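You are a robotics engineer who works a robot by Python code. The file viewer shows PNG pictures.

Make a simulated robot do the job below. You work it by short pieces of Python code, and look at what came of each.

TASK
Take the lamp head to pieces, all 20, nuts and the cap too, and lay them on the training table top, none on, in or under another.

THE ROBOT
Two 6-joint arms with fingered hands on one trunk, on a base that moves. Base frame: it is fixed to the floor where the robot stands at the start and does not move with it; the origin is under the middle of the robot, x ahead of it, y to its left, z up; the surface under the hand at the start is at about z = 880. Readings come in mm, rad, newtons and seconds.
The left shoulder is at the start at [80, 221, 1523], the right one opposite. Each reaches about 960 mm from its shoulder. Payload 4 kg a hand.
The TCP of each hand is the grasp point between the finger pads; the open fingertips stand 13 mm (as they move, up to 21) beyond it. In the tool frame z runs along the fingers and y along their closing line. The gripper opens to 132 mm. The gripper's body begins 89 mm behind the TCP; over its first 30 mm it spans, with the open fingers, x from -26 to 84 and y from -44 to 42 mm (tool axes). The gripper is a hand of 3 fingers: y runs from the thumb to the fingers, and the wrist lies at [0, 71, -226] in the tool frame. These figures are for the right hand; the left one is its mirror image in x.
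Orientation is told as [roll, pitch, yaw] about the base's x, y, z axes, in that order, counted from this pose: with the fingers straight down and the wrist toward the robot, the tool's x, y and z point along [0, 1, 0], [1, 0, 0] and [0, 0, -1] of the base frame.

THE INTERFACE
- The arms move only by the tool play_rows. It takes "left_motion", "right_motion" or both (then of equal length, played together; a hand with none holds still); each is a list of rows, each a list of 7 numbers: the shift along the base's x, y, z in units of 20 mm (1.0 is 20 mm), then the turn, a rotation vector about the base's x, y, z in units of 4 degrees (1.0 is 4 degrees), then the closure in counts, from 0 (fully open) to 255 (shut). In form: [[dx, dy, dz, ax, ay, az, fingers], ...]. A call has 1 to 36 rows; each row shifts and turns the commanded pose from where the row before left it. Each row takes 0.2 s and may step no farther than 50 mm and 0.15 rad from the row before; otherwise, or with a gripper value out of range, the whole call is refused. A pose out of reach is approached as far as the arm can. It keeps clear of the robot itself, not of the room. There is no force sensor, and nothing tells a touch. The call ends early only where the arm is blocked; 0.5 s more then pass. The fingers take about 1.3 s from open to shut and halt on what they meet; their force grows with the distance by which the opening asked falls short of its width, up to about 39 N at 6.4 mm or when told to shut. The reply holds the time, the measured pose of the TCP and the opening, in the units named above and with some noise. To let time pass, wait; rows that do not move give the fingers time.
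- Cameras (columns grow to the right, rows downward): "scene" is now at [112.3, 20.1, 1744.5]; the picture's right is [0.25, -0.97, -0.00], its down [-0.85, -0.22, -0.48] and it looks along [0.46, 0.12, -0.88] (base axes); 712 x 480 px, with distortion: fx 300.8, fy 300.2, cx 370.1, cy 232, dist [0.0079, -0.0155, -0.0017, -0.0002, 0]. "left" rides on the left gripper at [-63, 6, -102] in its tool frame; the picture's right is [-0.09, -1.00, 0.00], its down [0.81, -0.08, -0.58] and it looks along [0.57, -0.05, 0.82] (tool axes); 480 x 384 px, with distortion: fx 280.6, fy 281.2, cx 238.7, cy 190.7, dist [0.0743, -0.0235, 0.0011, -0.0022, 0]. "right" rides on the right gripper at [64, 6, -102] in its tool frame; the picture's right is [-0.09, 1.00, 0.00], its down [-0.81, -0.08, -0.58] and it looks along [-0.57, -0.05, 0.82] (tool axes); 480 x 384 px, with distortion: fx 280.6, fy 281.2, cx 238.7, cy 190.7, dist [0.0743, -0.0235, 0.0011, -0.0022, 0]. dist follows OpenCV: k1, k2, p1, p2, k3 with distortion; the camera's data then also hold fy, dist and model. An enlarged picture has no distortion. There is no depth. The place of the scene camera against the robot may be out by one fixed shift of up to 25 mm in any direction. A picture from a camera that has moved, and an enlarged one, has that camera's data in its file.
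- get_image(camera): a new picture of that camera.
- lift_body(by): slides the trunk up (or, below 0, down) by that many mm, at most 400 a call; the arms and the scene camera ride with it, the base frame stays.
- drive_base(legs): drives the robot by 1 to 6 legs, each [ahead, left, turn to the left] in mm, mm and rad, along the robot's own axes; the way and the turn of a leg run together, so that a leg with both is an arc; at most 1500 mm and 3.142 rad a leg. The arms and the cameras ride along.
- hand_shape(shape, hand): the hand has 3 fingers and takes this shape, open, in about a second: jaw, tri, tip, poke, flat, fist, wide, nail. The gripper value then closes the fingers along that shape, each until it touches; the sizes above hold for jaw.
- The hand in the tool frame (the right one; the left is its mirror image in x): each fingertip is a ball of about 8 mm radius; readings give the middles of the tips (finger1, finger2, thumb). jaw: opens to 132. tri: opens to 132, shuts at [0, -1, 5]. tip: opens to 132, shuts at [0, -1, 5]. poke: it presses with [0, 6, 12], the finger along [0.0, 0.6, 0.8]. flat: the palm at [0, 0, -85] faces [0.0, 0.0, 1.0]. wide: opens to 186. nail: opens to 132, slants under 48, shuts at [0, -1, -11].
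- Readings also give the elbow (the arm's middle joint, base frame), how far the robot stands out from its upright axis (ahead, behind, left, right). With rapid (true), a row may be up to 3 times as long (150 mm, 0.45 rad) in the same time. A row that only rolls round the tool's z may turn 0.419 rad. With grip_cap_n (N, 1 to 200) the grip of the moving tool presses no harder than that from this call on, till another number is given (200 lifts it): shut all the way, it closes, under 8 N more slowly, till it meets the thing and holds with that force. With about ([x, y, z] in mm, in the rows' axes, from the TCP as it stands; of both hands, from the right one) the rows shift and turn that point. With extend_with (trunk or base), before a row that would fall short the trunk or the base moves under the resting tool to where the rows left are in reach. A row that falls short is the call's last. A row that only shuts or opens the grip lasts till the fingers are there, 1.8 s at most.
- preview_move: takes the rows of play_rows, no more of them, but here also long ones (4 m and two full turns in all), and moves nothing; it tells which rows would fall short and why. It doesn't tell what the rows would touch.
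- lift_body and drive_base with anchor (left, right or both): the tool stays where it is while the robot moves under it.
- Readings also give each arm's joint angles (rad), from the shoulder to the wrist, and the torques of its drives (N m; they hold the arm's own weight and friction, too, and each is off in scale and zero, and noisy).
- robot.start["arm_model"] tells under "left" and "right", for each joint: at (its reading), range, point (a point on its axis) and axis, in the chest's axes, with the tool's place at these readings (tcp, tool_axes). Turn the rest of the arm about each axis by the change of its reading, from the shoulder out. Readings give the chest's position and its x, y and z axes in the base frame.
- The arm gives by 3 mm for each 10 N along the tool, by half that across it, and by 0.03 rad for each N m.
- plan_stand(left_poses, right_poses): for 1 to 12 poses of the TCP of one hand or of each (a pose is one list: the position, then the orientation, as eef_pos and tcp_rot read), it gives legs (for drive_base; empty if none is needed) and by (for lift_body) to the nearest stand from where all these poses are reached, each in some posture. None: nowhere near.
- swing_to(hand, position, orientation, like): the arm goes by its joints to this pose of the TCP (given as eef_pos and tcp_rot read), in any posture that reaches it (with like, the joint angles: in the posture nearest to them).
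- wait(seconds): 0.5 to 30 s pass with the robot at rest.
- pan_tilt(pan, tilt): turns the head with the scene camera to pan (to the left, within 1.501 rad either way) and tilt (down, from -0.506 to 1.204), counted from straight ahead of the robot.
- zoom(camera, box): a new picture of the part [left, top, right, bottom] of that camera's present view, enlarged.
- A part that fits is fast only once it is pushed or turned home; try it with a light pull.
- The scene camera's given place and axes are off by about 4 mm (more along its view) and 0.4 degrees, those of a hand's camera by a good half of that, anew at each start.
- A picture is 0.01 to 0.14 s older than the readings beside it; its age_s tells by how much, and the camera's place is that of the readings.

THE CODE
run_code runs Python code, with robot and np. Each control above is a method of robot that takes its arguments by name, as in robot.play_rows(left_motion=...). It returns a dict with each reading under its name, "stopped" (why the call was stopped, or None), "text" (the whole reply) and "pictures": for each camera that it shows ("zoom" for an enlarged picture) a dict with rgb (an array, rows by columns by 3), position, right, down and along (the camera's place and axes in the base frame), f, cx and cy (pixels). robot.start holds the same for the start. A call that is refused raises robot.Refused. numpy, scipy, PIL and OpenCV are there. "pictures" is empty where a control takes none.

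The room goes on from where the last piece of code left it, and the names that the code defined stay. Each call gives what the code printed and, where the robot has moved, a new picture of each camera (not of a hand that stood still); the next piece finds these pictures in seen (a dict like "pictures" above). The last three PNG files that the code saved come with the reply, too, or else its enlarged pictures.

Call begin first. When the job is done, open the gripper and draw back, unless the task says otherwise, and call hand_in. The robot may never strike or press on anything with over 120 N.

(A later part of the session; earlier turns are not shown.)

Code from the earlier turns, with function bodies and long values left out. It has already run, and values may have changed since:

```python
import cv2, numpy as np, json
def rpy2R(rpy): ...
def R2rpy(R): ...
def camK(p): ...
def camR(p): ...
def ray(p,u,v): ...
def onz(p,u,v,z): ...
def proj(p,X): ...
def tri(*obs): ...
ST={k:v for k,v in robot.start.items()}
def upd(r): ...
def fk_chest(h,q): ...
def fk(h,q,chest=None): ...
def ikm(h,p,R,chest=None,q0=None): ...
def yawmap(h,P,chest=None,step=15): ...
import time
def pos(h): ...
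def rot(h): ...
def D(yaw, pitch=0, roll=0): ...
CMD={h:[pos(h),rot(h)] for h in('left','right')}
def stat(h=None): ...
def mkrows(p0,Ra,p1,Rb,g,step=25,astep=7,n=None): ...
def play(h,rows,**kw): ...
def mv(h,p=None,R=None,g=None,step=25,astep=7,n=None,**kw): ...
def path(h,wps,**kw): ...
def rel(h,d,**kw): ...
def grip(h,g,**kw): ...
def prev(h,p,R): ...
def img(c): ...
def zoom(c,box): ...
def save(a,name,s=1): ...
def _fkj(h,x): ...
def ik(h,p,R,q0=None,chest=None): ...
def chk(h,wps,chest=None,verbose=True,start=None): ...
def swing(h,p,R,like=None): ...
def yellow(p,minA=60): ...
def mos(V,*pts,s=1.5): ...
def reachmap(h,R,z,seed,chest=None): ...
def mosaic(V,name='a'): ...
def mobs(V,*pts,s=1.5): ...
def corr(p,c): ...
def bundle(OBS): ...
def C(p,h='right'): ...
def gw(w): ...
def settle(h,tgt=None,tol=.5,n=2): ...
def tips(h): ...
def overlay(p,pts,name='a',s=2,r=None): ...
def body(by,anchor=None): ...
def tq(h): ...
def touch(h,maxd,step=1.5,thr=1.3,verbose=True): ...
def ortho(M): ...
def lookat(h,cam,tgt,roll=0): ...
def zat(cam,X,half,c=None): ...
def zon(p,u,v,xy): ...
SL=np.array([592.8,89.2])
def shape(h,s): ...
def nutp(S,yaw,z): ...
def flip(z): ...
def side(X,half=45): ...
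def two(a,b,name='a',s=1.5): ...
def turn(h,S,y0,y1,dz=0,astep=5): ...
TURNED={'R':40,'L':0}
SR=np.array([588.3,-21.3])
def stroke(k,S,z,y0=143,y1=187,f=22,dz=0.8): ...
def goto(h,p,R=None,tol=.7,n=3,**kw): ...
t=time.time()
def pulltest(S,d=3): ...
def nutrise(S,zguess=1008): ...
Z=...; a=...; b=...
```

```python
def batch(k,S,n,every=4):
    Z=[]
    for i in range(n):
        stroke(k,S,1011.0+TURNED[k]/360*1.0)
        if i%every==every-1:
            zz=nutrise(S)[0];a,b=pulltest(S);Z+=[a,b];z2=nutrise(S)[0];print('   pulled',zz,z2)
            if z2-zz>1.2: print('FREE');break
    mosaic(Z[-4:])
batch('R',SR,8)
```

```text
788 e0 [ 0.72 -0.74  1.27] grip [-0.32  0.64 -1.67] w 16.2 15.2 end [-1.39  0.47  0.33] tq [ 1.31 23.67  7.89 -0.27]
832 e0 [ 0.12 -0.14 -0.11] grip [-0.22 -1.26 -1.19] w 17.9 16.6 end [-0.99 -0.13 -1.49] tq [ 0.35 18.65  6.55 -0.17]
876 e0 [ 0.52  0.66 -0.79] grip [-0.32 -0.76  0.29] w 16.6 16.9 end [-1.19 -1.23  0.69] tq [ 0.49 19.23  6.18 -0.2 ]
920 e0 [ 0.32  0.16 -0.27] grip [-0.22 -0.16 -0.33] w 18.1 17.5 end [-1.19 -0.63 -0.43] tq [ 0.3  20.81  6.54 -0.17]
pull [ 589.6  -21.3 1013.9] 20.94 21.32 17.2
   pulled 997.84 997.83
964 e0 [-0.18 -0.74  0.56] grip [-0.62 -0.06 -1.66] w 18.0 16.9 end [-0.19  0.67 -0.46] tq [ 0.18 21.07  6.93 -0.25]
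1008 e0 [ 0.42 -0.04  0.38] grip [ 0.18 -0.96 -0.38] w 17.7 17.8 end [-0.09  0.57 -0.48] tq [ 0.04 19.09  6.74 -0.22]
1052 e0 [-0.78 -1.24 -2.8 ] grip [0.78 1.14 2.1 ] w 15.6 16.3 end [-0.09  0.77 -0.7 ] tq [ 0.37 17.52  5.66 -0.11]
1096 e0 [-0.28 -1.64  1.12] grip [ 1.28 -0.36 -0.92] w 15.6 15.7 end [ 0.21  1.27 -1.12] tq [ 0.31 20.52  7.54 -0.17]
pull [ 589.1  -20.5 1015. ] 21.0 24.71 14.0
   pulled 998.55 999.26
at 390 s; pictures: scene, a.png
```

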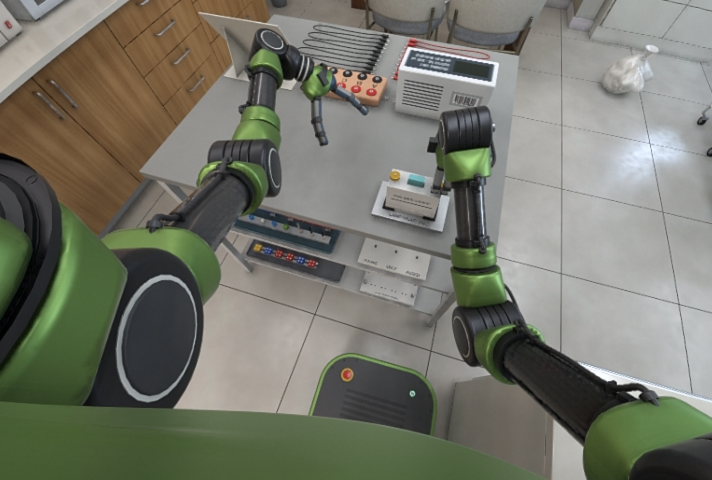

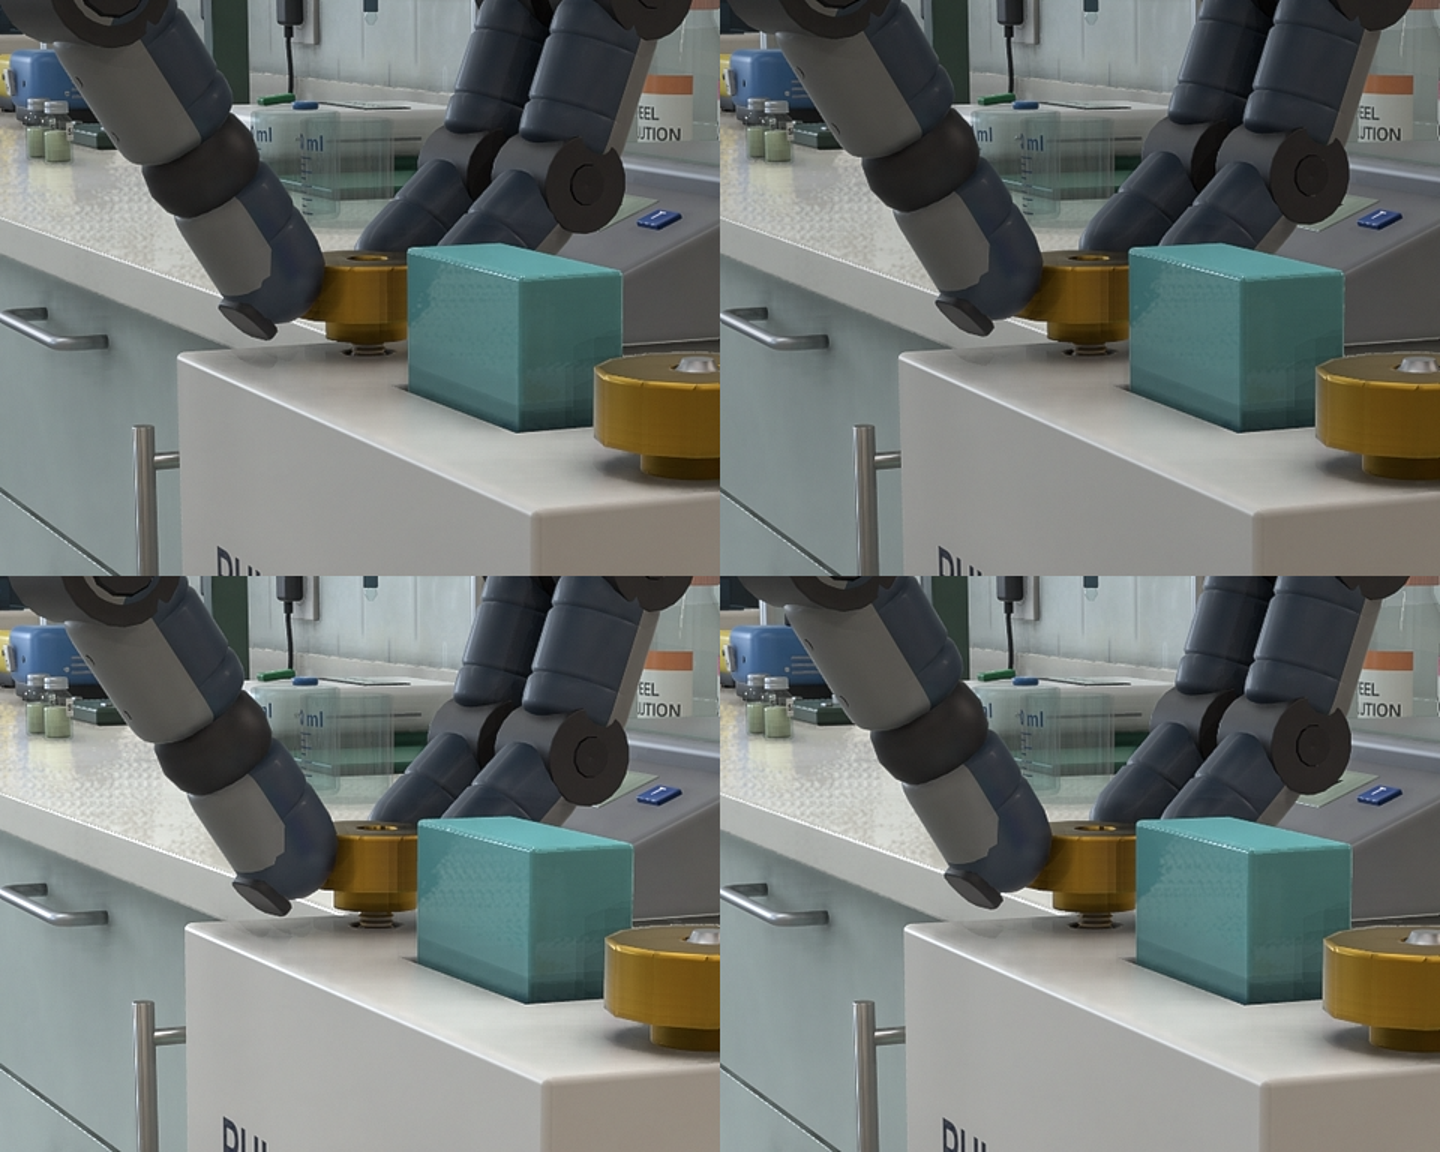

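```python
batch('R',SR,12)
```

```text
1140 e0 [0.82 0.06 0.84] grip [-1.42 -0.56 -2.84] w 18.0 17.5 end [-0.09 -0.53  0.16] tq [-0.69 20.88  7.43  0.09]
1184 e0 [0.32 1.36 2.87] grip [-0.02 -1.36 -3.17] w 18.4 18.3 end [-0.79  1.27 -1.37] tq [ 0.96 22.21  8.38 -0.18]
1228 e0 [ 1.22  0.06 -1.51] grip [-0.92 -0.26  1.11] w 15.0 14.9 end [-0.39 -0.53 -0.09] tq [-0.71 20.83  6.37  0.1 ]
1272 e0 [ 0.22  0.16 -0.09] grip [ 0.58  0.14 -1.21] w 19.5 17.7 end [-0.49 -0.23 -0.31] tq [ 1.28 21.22  6.79 -0.25]
pull [ 589.6  -21.9 1015.4] 20.78 23.1 18.1
   pulled 999.14 999.09
1316 e0 [ 0.22 -0.24 -0.27] grip [ 0.68 -0.96 -1.23] w 15.7 15.1 end [-1.39 -0.53 -0.83] tq [ 0.96 20.2   7.44 -0.26]
1360 e0 [0.32 0.76 1.36] grip [-0.52  0.54 -0.96] w 17.1 15.9 end [-1.59 -0.63 -0.26] tq [ 1.12 21.19  6.92 -0.19]
1404 e0 [ 2.52  0.56 -0.02] grip [-1.52 -0.76 -1.48] w 18.3 17.5 end [-0.89 -0.33  1.02] tq [ 0.63 19.75  7.11 -0.14]
1448 e0 [-0.68 -0.64  0.2 ] grip [ 0.38  0.74 -0.7 ] w 18.9 18.4 end [ 0.11 -0.53  1.1 ] tq [ 2.19 18.66  6.4  -0.4 ]
pull [ 589.   -21.9 1018.1] 18.99 19.71 17.3
   pulled 1001.41 1001.95
1492 e0 [0.12 0.56 0.02] grip [-0.02 -0.66 -0.22] w 18.0 17.6 end [-0.79 -0.63  0.48] tq [ 0.32 18.61  6.4  -0.03]
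1536 e0 [-0.88 -0.54 -0.46] grip [1.08 0.44 0.26] w 16.3 17.2 end [-0.49 -0.43 -0.44] tq [ 0.53 18.6   6.42 -0.2 ]
1580 e0 [0.62 0.56 0.17] grip [-0.52 -0.66 -0.27] w 17.1 17.1 end [-0.49 -0.63 -0.97] tq [ 0.48 17.57  6.13 -0.2 ]
1624 e0 [-0.28 -0.84  0.19] grip [ 0.48  0.64 -0.39] w 16.5 16.4 end [-0.99  0.17  0.51] tq [ 1.01 16.82  5.53 -0.23]
pull [ 589.1  -20.7 1017.4] 17.94 19.61 16.6
   pulled 1000.12 1001.14
at 521 s; pictures: scene, a.png
```

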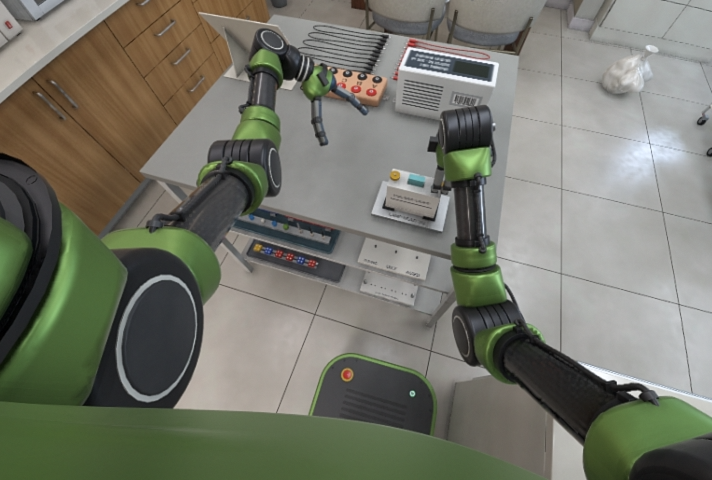

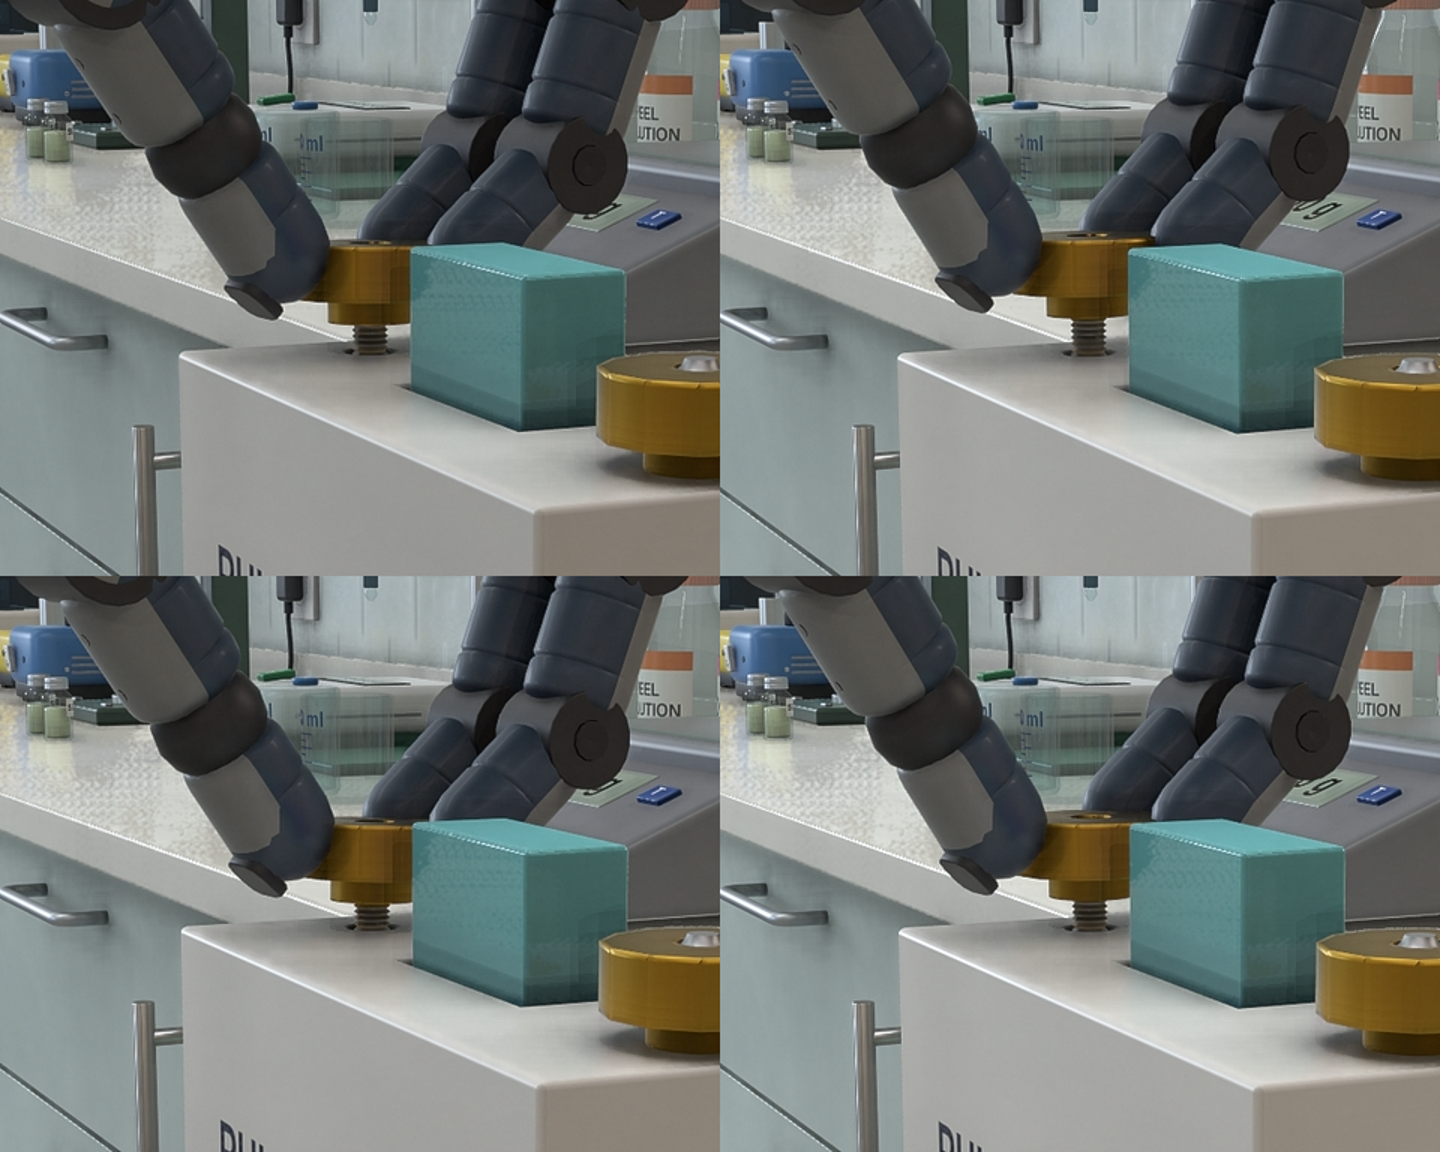

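```python
Z=[]
for d in (4,5,10):
    rel('right',[0,0,d],step=1.5);upd(robot.wait(seconds=.5));print(pos('right'),tq('right')[1],ST['right_width']);Z.append(side([*SR,1012],40))
    if tq('right')[1]>24.5: break
Z.append(img('right'));mosaic(Z)
```

```text
[ 589.   -21.6 1020.5] 19.7 16.6
[ 587.4  -23.1 1024.8] 19.9 16.6
[ 588.5  -22.  1036.9] 20.13 16.6
at 526 s; pictures: scene, right, a.png
```

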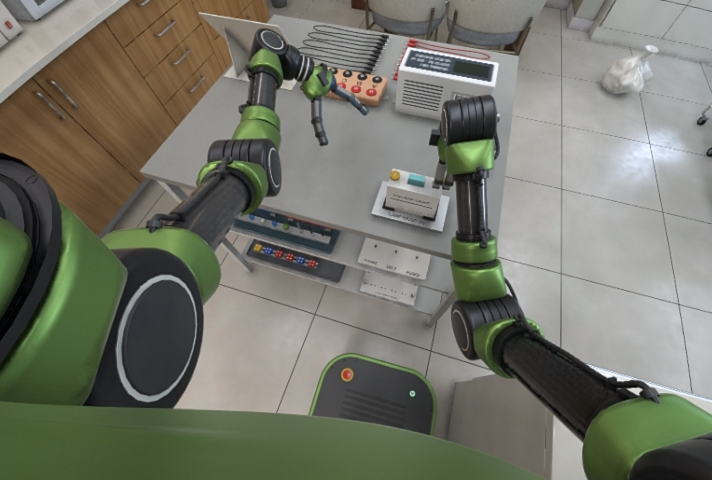

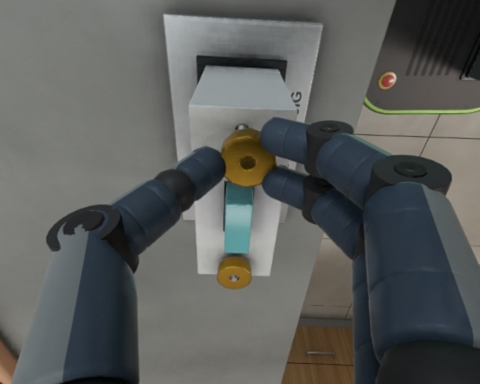

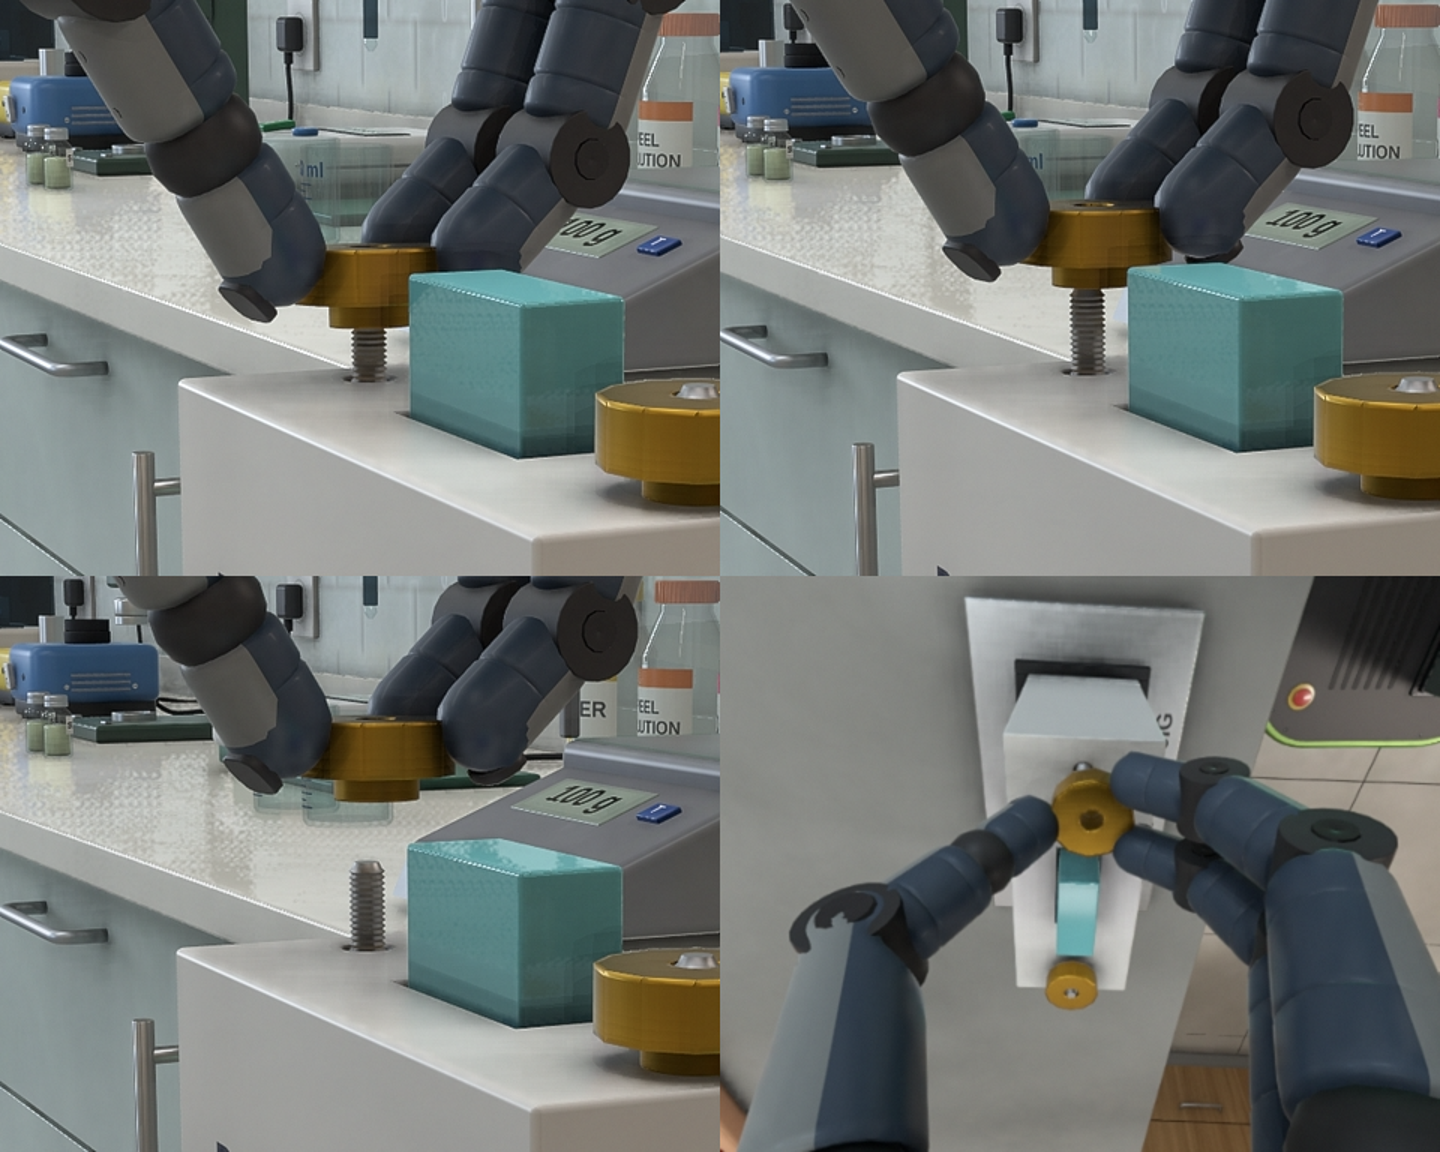

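```python
def setdown(h,xy,zc,R=None,above=None,maxd=12,openw=None,thr=1.2,verbose=False):
    R=CMD[h][1] if R is None else R
    za=max(CMD[h][0][2],above or 0)
    w=[dict(p=[*CMD[h][0][:2],za],step=15),dict(p=[*xy,za],R=R,step=20,astep=5),dict(p=[*xy,zc+25],step=20),dict(p=[*xy,zc+5],step=6)]
    assert chk(h,w,verbose=False)
    path(h,w);upd(robot.wait(seconds=.5))
    T=[tq(h)[1]];d=0;hit=False;log=[]
    while d<maxd:
        rel(h,[0,0,-1.5]);d+=1.5;upd(robot.wait(seconds=.5));t=tq(h)[1];log.append((round(CMD[h][0][2],1),pos(h)[2],t))
        if t<np.median(T)-thr: hit=True;break
        T.append(t)
    print('setdown',hit,T[0],[tuple(float(x) for x in l) for l in log])
    return hit
def release(h,w,up=45,back=1.0):
    if back: rel(h,[0,0,back])
    grip(h,gw(w));upd(robot.wait(seconds=.6))
    rel(h,[0,0,up],step=10)
grip('right',255,grip_cap_n=12)
if setdown('right',[772,-72],896.3,D(175),above=1050): release('right',38)
```

```text
setdown True 27.31 [(899.8, 898.7, 26.88), (898.3, 896.0, 25.46)]
at 538 s; pictures: scene, right
```

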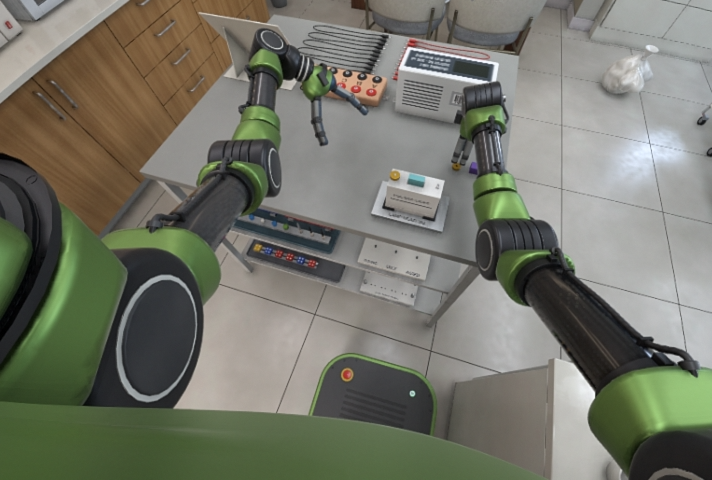

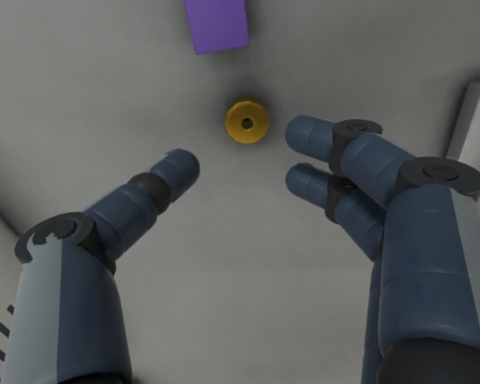

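```python
path('right',[dict(p=[740,-60,1060]),dict(p=nutp(SL,170,1050),R=D(170),g=gw(33))])
goto('right',nutp(SL,170,1035));p=img('right');print(yellow(p))
for y in (125,130,135,195,198,201): print(y,ik('right',nutp(SL,y,1012),D(y)))
zz=zat('right',[*SL,1010],40)
overlay(C(zz),[[*SL,1011]],'a',s=1.5);save(side([*SL,1010],40),'b')
```

```text
[(245.0, 139.1, (222, 114, 48, 49))]
125 (array([-0.66,  0.7 ,  0.  ,  1.29, -0.75, -1.91, -1.82]), np.float64(2.1681386571001127e-07))
130 (array([-0.66,  0.68,  0.  ,  1.32, -0.74, -1.87, -1.89]), np.float64(0.00024899186242491404))
135 (array([-0.66,  0.67,  0.  ,  1.35, -0.72, -1.83, -1.96]), np.float64(5.940433764517991e-05))
195 (array([-0.58,  0.53,  0.  ,  1.59, -0.2 , -1.45, -2.87]), np.float64(1.6068632826260664e-06))
198 (array([-0.57,  0.53,  0.  ,  1.59, -0.16, -1.44, -2.92]), np.float64(3.7416634623437462e-06))
201 (array([-0.56,  0.53,  0.  ,  1.6 , -0.13, -1.44, -2.97]), np.float64(1.4379722356300871e-05))
at 546 s; pictures: scene, right, a.png, b.png
```

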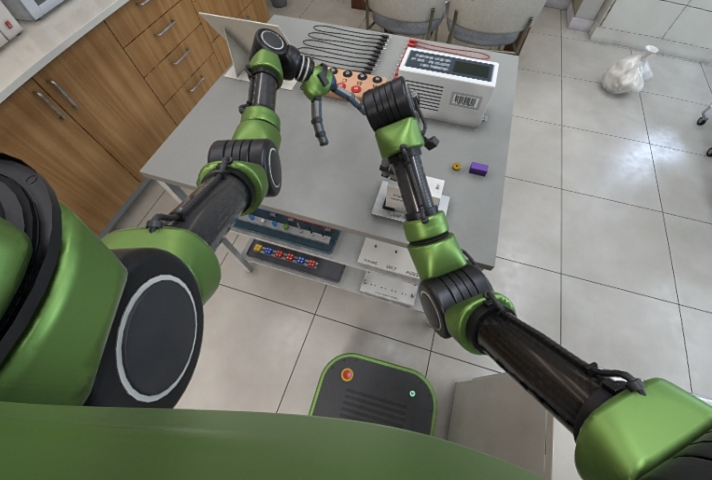

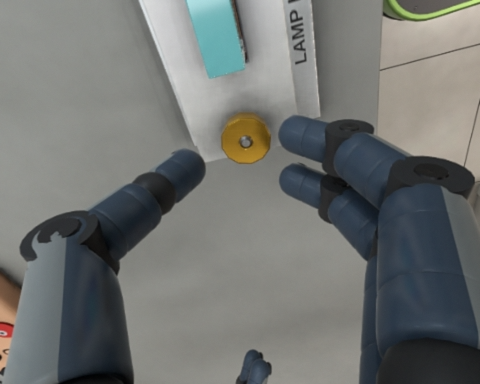

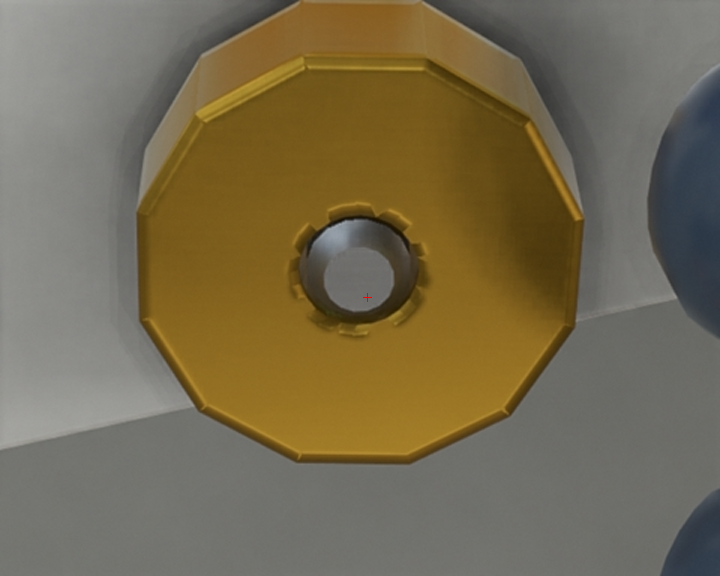

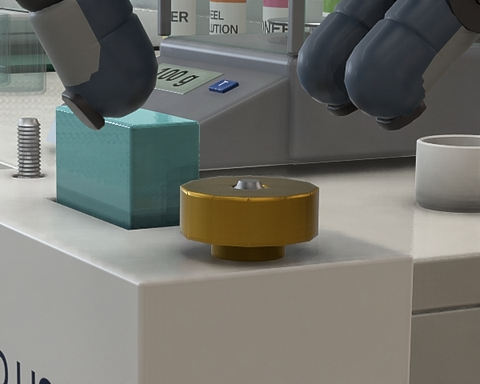

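```python
print(onz(C(zz),239,186,1011));SL=np.array([592.9,88.4])
goto('right',nutp(SL,170,1013),step=5)
Z=[]
for i in range(8):
    stroke('L',SL,1011.3+TURNED['L']/360*.95,135,197)
    if i in(0,7): Z+=[side([*SL,1008],40),img('right')]
mosaic(Z)
```

```text
[ 592.96   88.01 1011.  ]
62 e0 [0.84 1.36 0.6 ] grip [-0.94 -1.66 -1.1 ] w 18.2 17.7 end [-0.42 -0.26 -1.1 ] tq [ 1.86 21.1   7.05 -0.38]
124 e0 [0.54 0.66 0.46] grip [-0.94 -0.16 -0.36] w 19.7 19.4 end [-1.02 -0.76 -0.46] tq [-0.09 21.67  5.83 -0.09]
186 e0 [ 0.54 -1.24  0.63] grip [ 0.46  0.74 -0.93] w 16.7 16.5 end [-0.62  0.44 -1.03] tq [ 1.56 21.27  7.   -0.29]
248 e0 [ 0.54 -0.04  0.49] grip [-0.84 -0.96 -2.19] w 18.8 18.0 end [-1.52 -2.46 -1.89] tq [-0.4  21.71  6.38 -0.07]
310 e0 [-0.06  0.56  0.55] grip [-0.24 -0.36 -1.65] w 21.5 19.6 end [-0.92 -1.26 -0.75] tq [-1.57 19.91  5.88  0.13]
372 e0 [ 0.44 -0.04  1.12] grip [-0.14  0.34 -1.02] w 16.9 16.9 end [-1.52  0.74 -0.72] tq [ 1.26 22.23  6.11 -0.35]
434 e0 [ 0.44  0.76 -1.12] grip [-0.94 -1.76 -0.48] w 18.4 17.7 end [-1.42 -0.76 -0.78] tq [-1.32 20.62  5.05  0.07]
496 e0 [ 0.04 -0.54 -0.15] grip [ 0.86 -0.06 -0.45] w 17.4 17.3 end [-0.02  0.64 -1.55] tq [ 0.75 19.5   5.85 -0.21]
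at 644 s; pictures: scene, right, a.png
```

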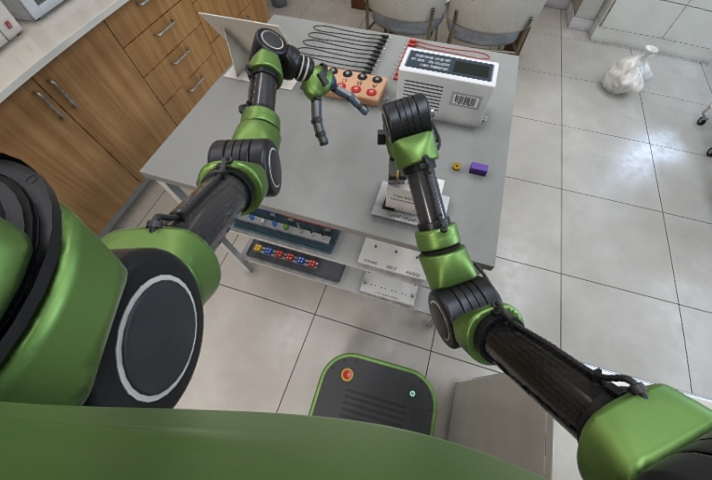

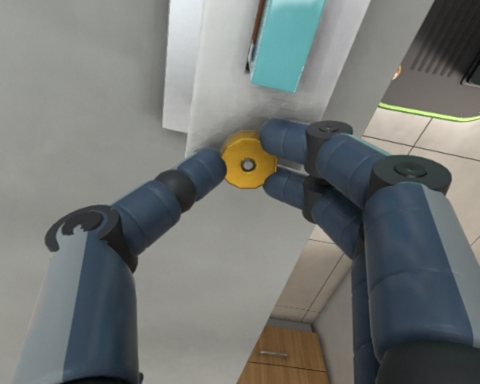

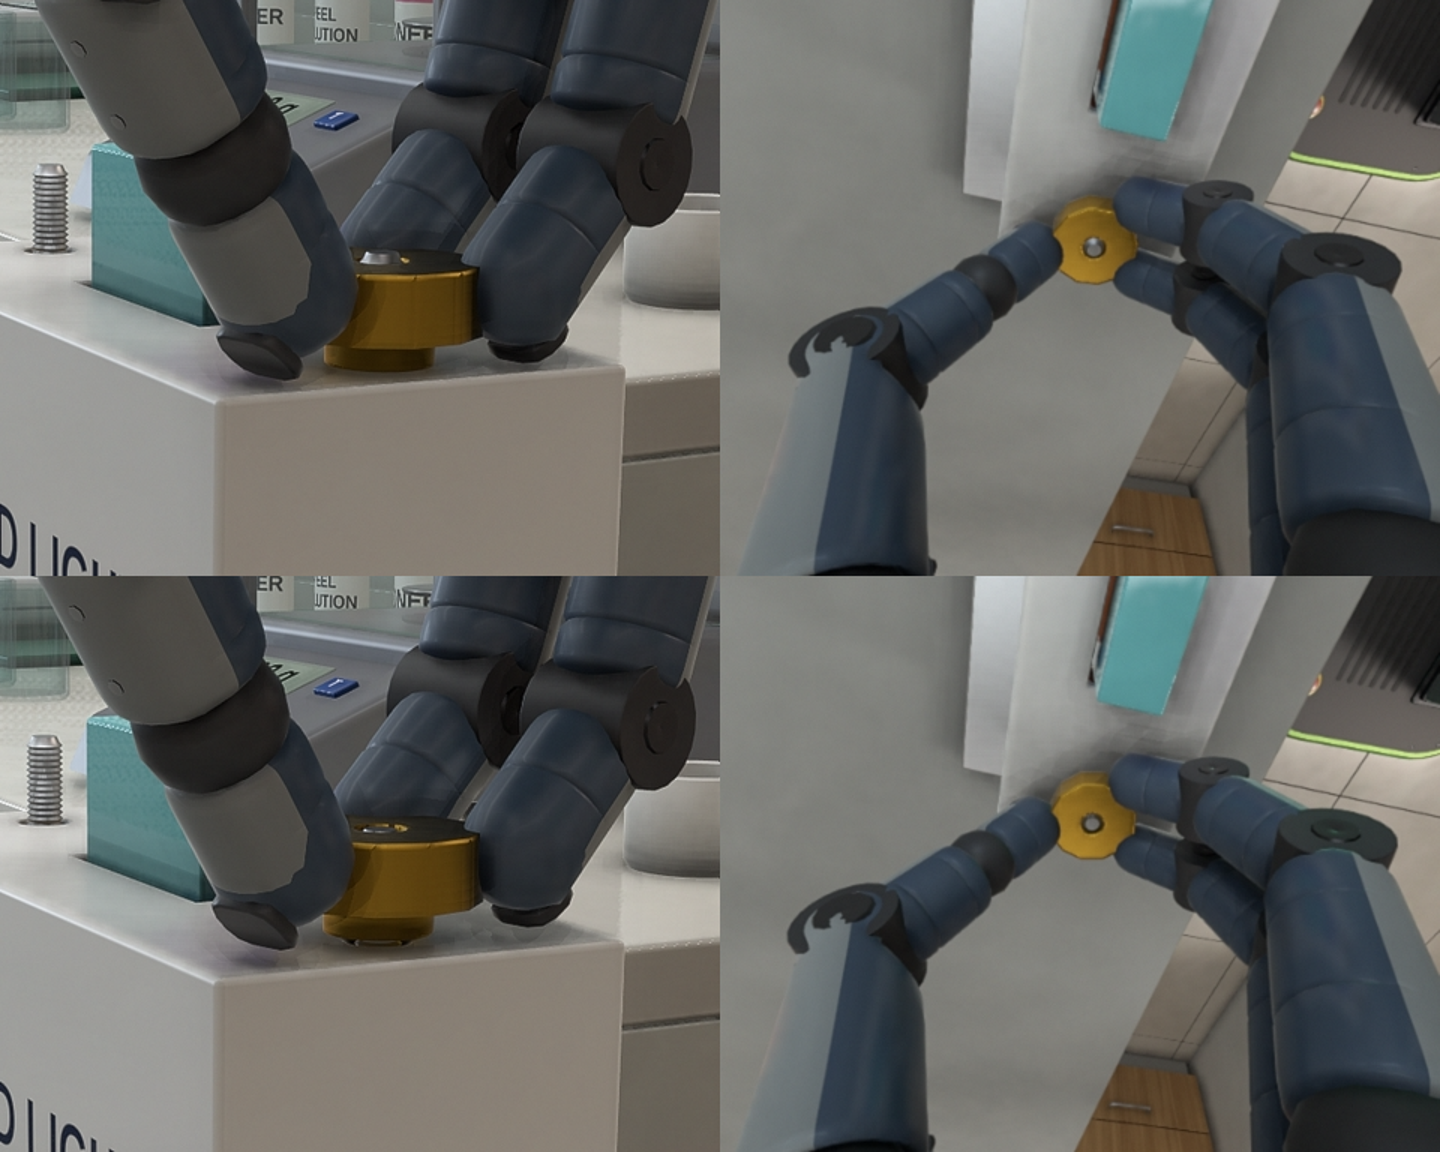

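```python
while TURNED['L']<1500:
    stroke('L',SL,1011.5+TURNED['L']/360*.95,135,197)
a,b=pulltest(SL,4);two(a,b)
```

```text
558 e0 [ 0.84 -1.14  0.31] grip [-0.44 -0.96 -0.61] w 16.2 16.2 end [-1.42  1.44 -1.01] tq [ 0.17 19.58  5.86 -0.12]
620 e0 [0.44 0.16 0.97] grip [-0.54 -0.06 -1.27] w 19.3 18.3 end [ 0.78 -0.16 -1.57] tq [-0.02 21.11  4.91 -0.07]
682 e0 [ 1.74  0.16 -1.26] grip [-0.04 -1.46 -0.44] w 19.3 19.4 end [ 0.88  0.44 -1.64] tq [-1.43 19.32  5.53  0.15]
744 e0 [-0.26  1.46 -0.  ] grip [ 0.56 -1.06 -1.3 ] w 16.2 16.5 end [-0.62  1.24 -2.2 ] tq [ 0.25 20.83  6.16 -0.07]
806 e0 [-0.36 -1.14 -0.54] grip [-0.54  0.94  0.14] w 18.5 18.6 end [-1.12  1.34 -1.46] tq [ 0.46 20.14  5.33 -0.19]
868 e0 [-0.16  0.46  0.33] grip [-0.84 -0.26 -0.93] w 17.1 16.8 end [ 0.28 -0.86 -0.73] tq [ 0.82 21.28  6.67 -0.2 ]
930 e0 [ 0.74 -0.94 -0.11] grip [-0.24  0.84  0.21] w 17.7 17.5 end [-1.42  0.84 -2.09] tq [ 0.29 21.55  6.76 -0.18]
992 e0 [ 1.54 -0.94 -1.45] grip [-1.24  0.64  1.15] w 19.8 19.0 end [-0.12  1.34 -0.95] tq [-0.91 19.75  5.79  0.07]
1054 e0 [-0.16 -0.04  1.52] grip [-0.04  0.64 -1.62] w 17.3 16.6 end [-2.52  3.24 -1.32] tq [-0.39 21.26  5.65  0.04]
1116 e0 [-0.26 -1.44  1.68] grip [ 0.66  1.34 -2.68] w 18.4 18.2 end [-1.92  1.64 -0.28] tq [ 0.54 23.93  7.   -0.16]
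1178 e0 [-0.46  0.16 -0.55] grip [ 0.96 -0.26 -0.05] w 18.7 18.5 end [-0.92  1.04 -0.05] tq [ 0.46 20.05  5.82 -0.16]
1240 e0 [ 0.24 -0.04  0.11] grip [-0.24 -0.16 -0.51] w 19.5 19.6 end [-1.72  0.64 -1.31] tq [-1.15 20.5   5.87  0.12]
1302 e0 [ 0.14 -0.84 -1.73] grip [ 0.86  0.24 -0.67] w 16.1 16.2 end [-0.52  2.44 -1.67] tq [-0.57 21.49  6.72  0.01]
1364 e0 [-0.06 -0.24 -0.36] grip [-0.14  0.74  0.06] w 18.4 18.4 end [-0.62  2.14  0.16] tq [-0.93 19.81  4.48  0.09]
1426 e0 [ 0.84 -0.84  0.7 ] grip [-1.24  0.84 -1.2 ] w 18.4 18.4 end [-0.52  1.44 -2.  ] tq [-2.73 21.42  5.83  0.35]
1488 e0 [-0.76  0.06  0.96] grip [ 0.96 -0.16 -1.56] w 16.6 15.9 end [-0.02  1.04  0.44] tq [-0.99 21.68  6.5   0.11]
1550 e0 [ 1.04  0.16 -0.27] grip [-0.14 -0.16 -0.63] w 18.3 17.8 end [-1.22  1.84 -1.23] tq [-1.36 21.23  5.36  0.16]
pull [ 593.    90.7 1017. ] 21.27 22.95 17.4
at 850 s; pictures: scene, right, a.png
```

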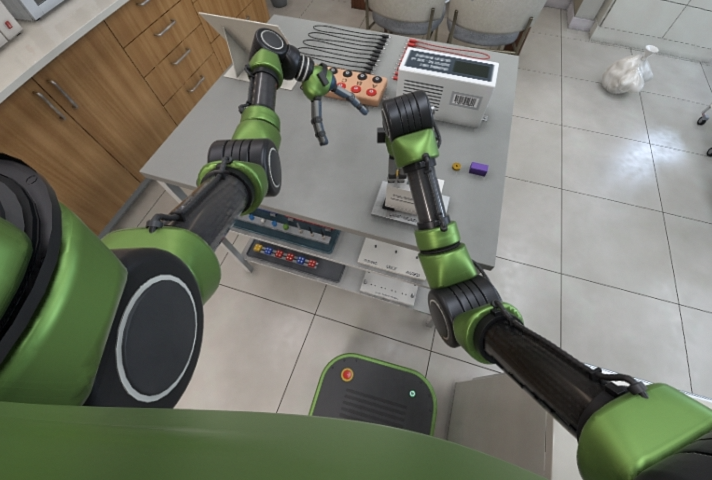

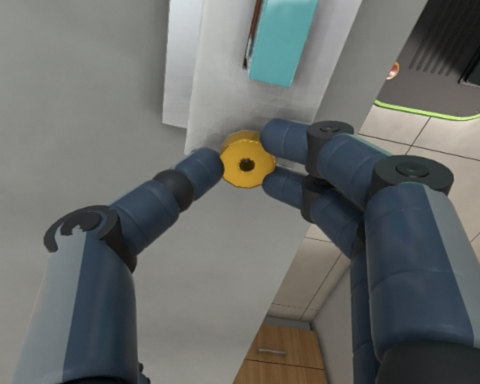

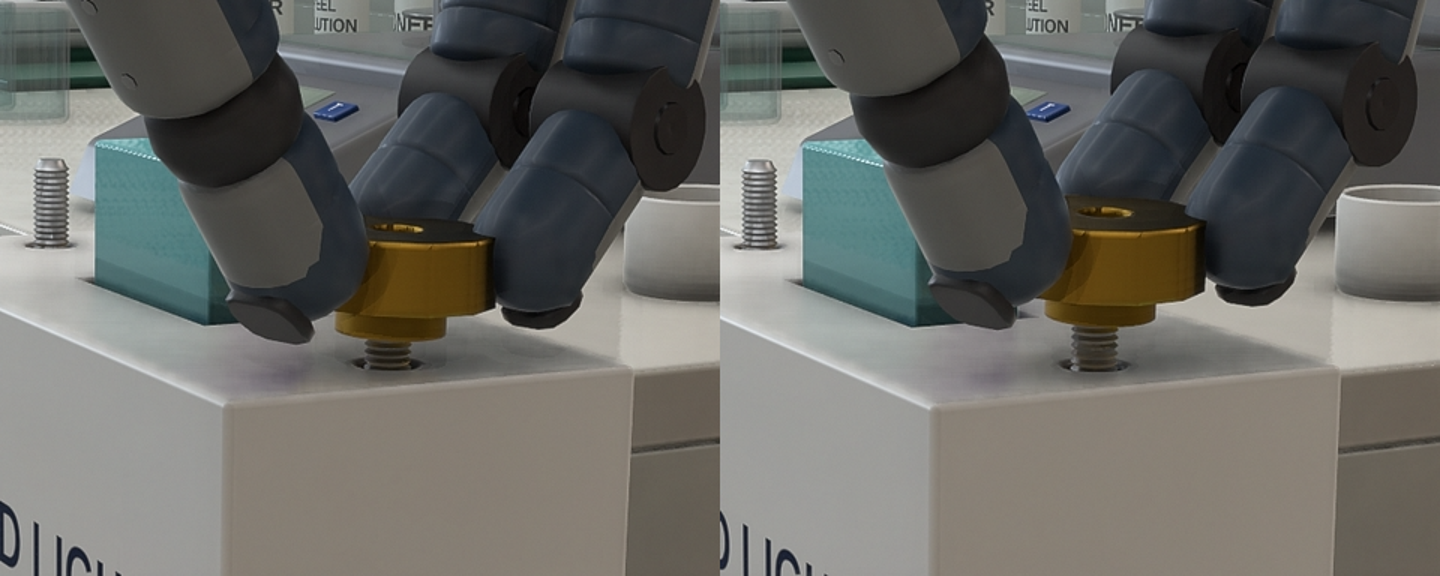

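```python
Z=[]
for d in (4,5,12):
    rel('right',[0,-.3,d],step=1.5);upd(robot.wait(seconds=.5));print(pos('right'),tq('right')[1],ST['right_width']);Z.append(side([*SL,1012],40))
    if tq('right')[1]>25: break
Z.append(img('right'));mosaic(Z)
```

```text
[ 593.7   91.  1019.9] 23.02 17.4
[ 593.8   91.4 1026.9] 22.88 17.5
[ 593.7   88.9 1038.9] 23.09 17.5
at 856 s; pictures: scene, right, a.png
```

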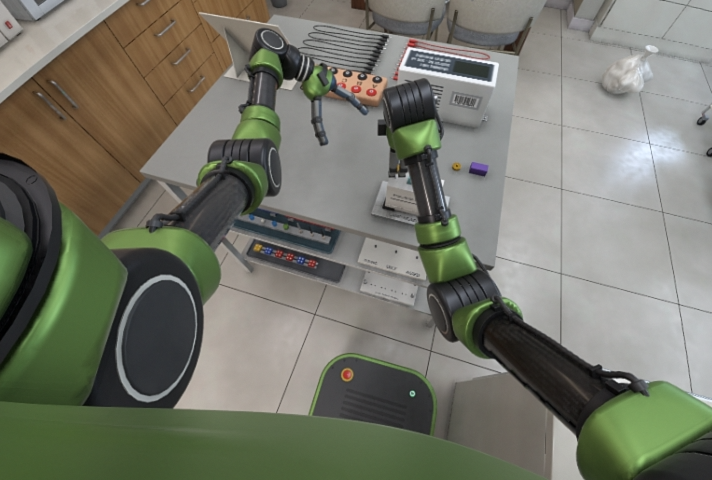

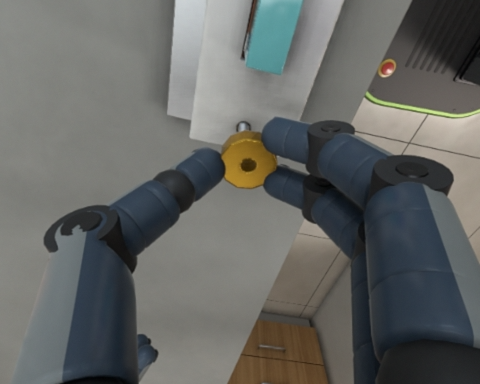

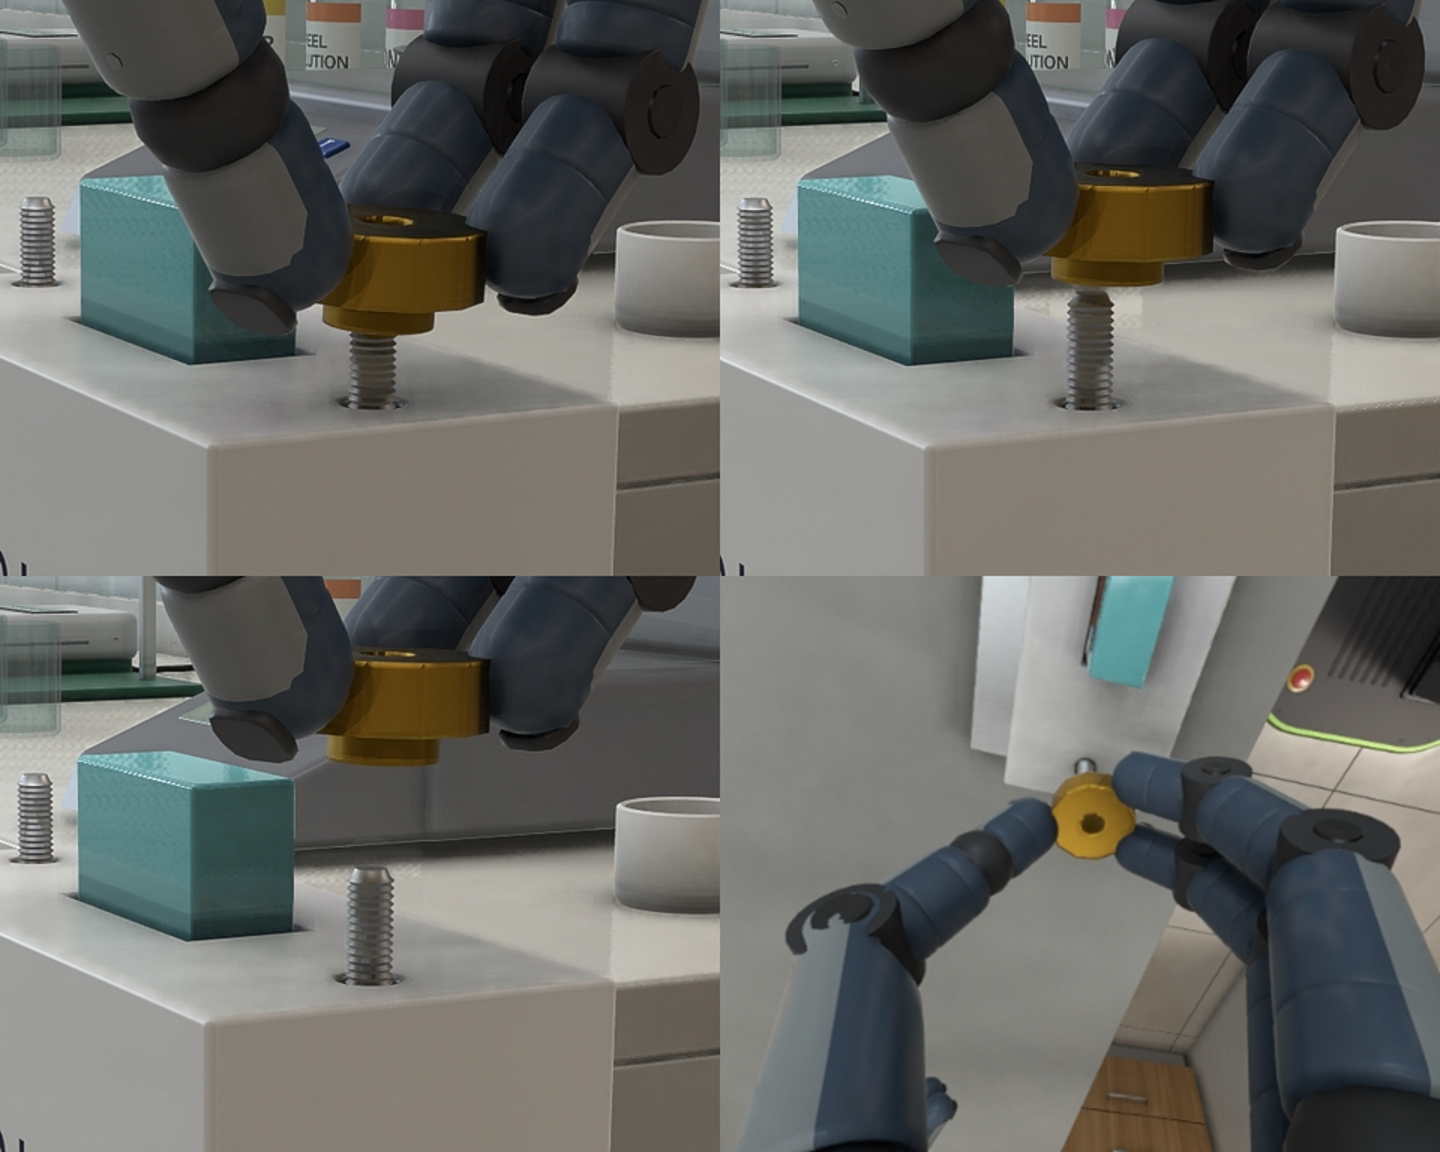

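```python
grip('right',255,grip_cap_n=12)
if setdown('right',[765,-22],896.3,D(178),above=1055): release('right',38)
a=img('right')
path('right',[dict(p=[740,-10,1070]),dict(p=[590.5,95,1060],R=D(177.7),g=0)]);robot.wait(seconds=.5)
b=img('right');c=zat('right',[590.5,34,996],90);mosaic([a,b,c,side([590,34,960],90)])
```

```text
setdown True 27.56 [(899.8, 897.0, 28.33), (898.3, 895.5, 27.59), (896.8, 894.8, 26.31)]
at 873 s; pictures: scene, right, a.png
```

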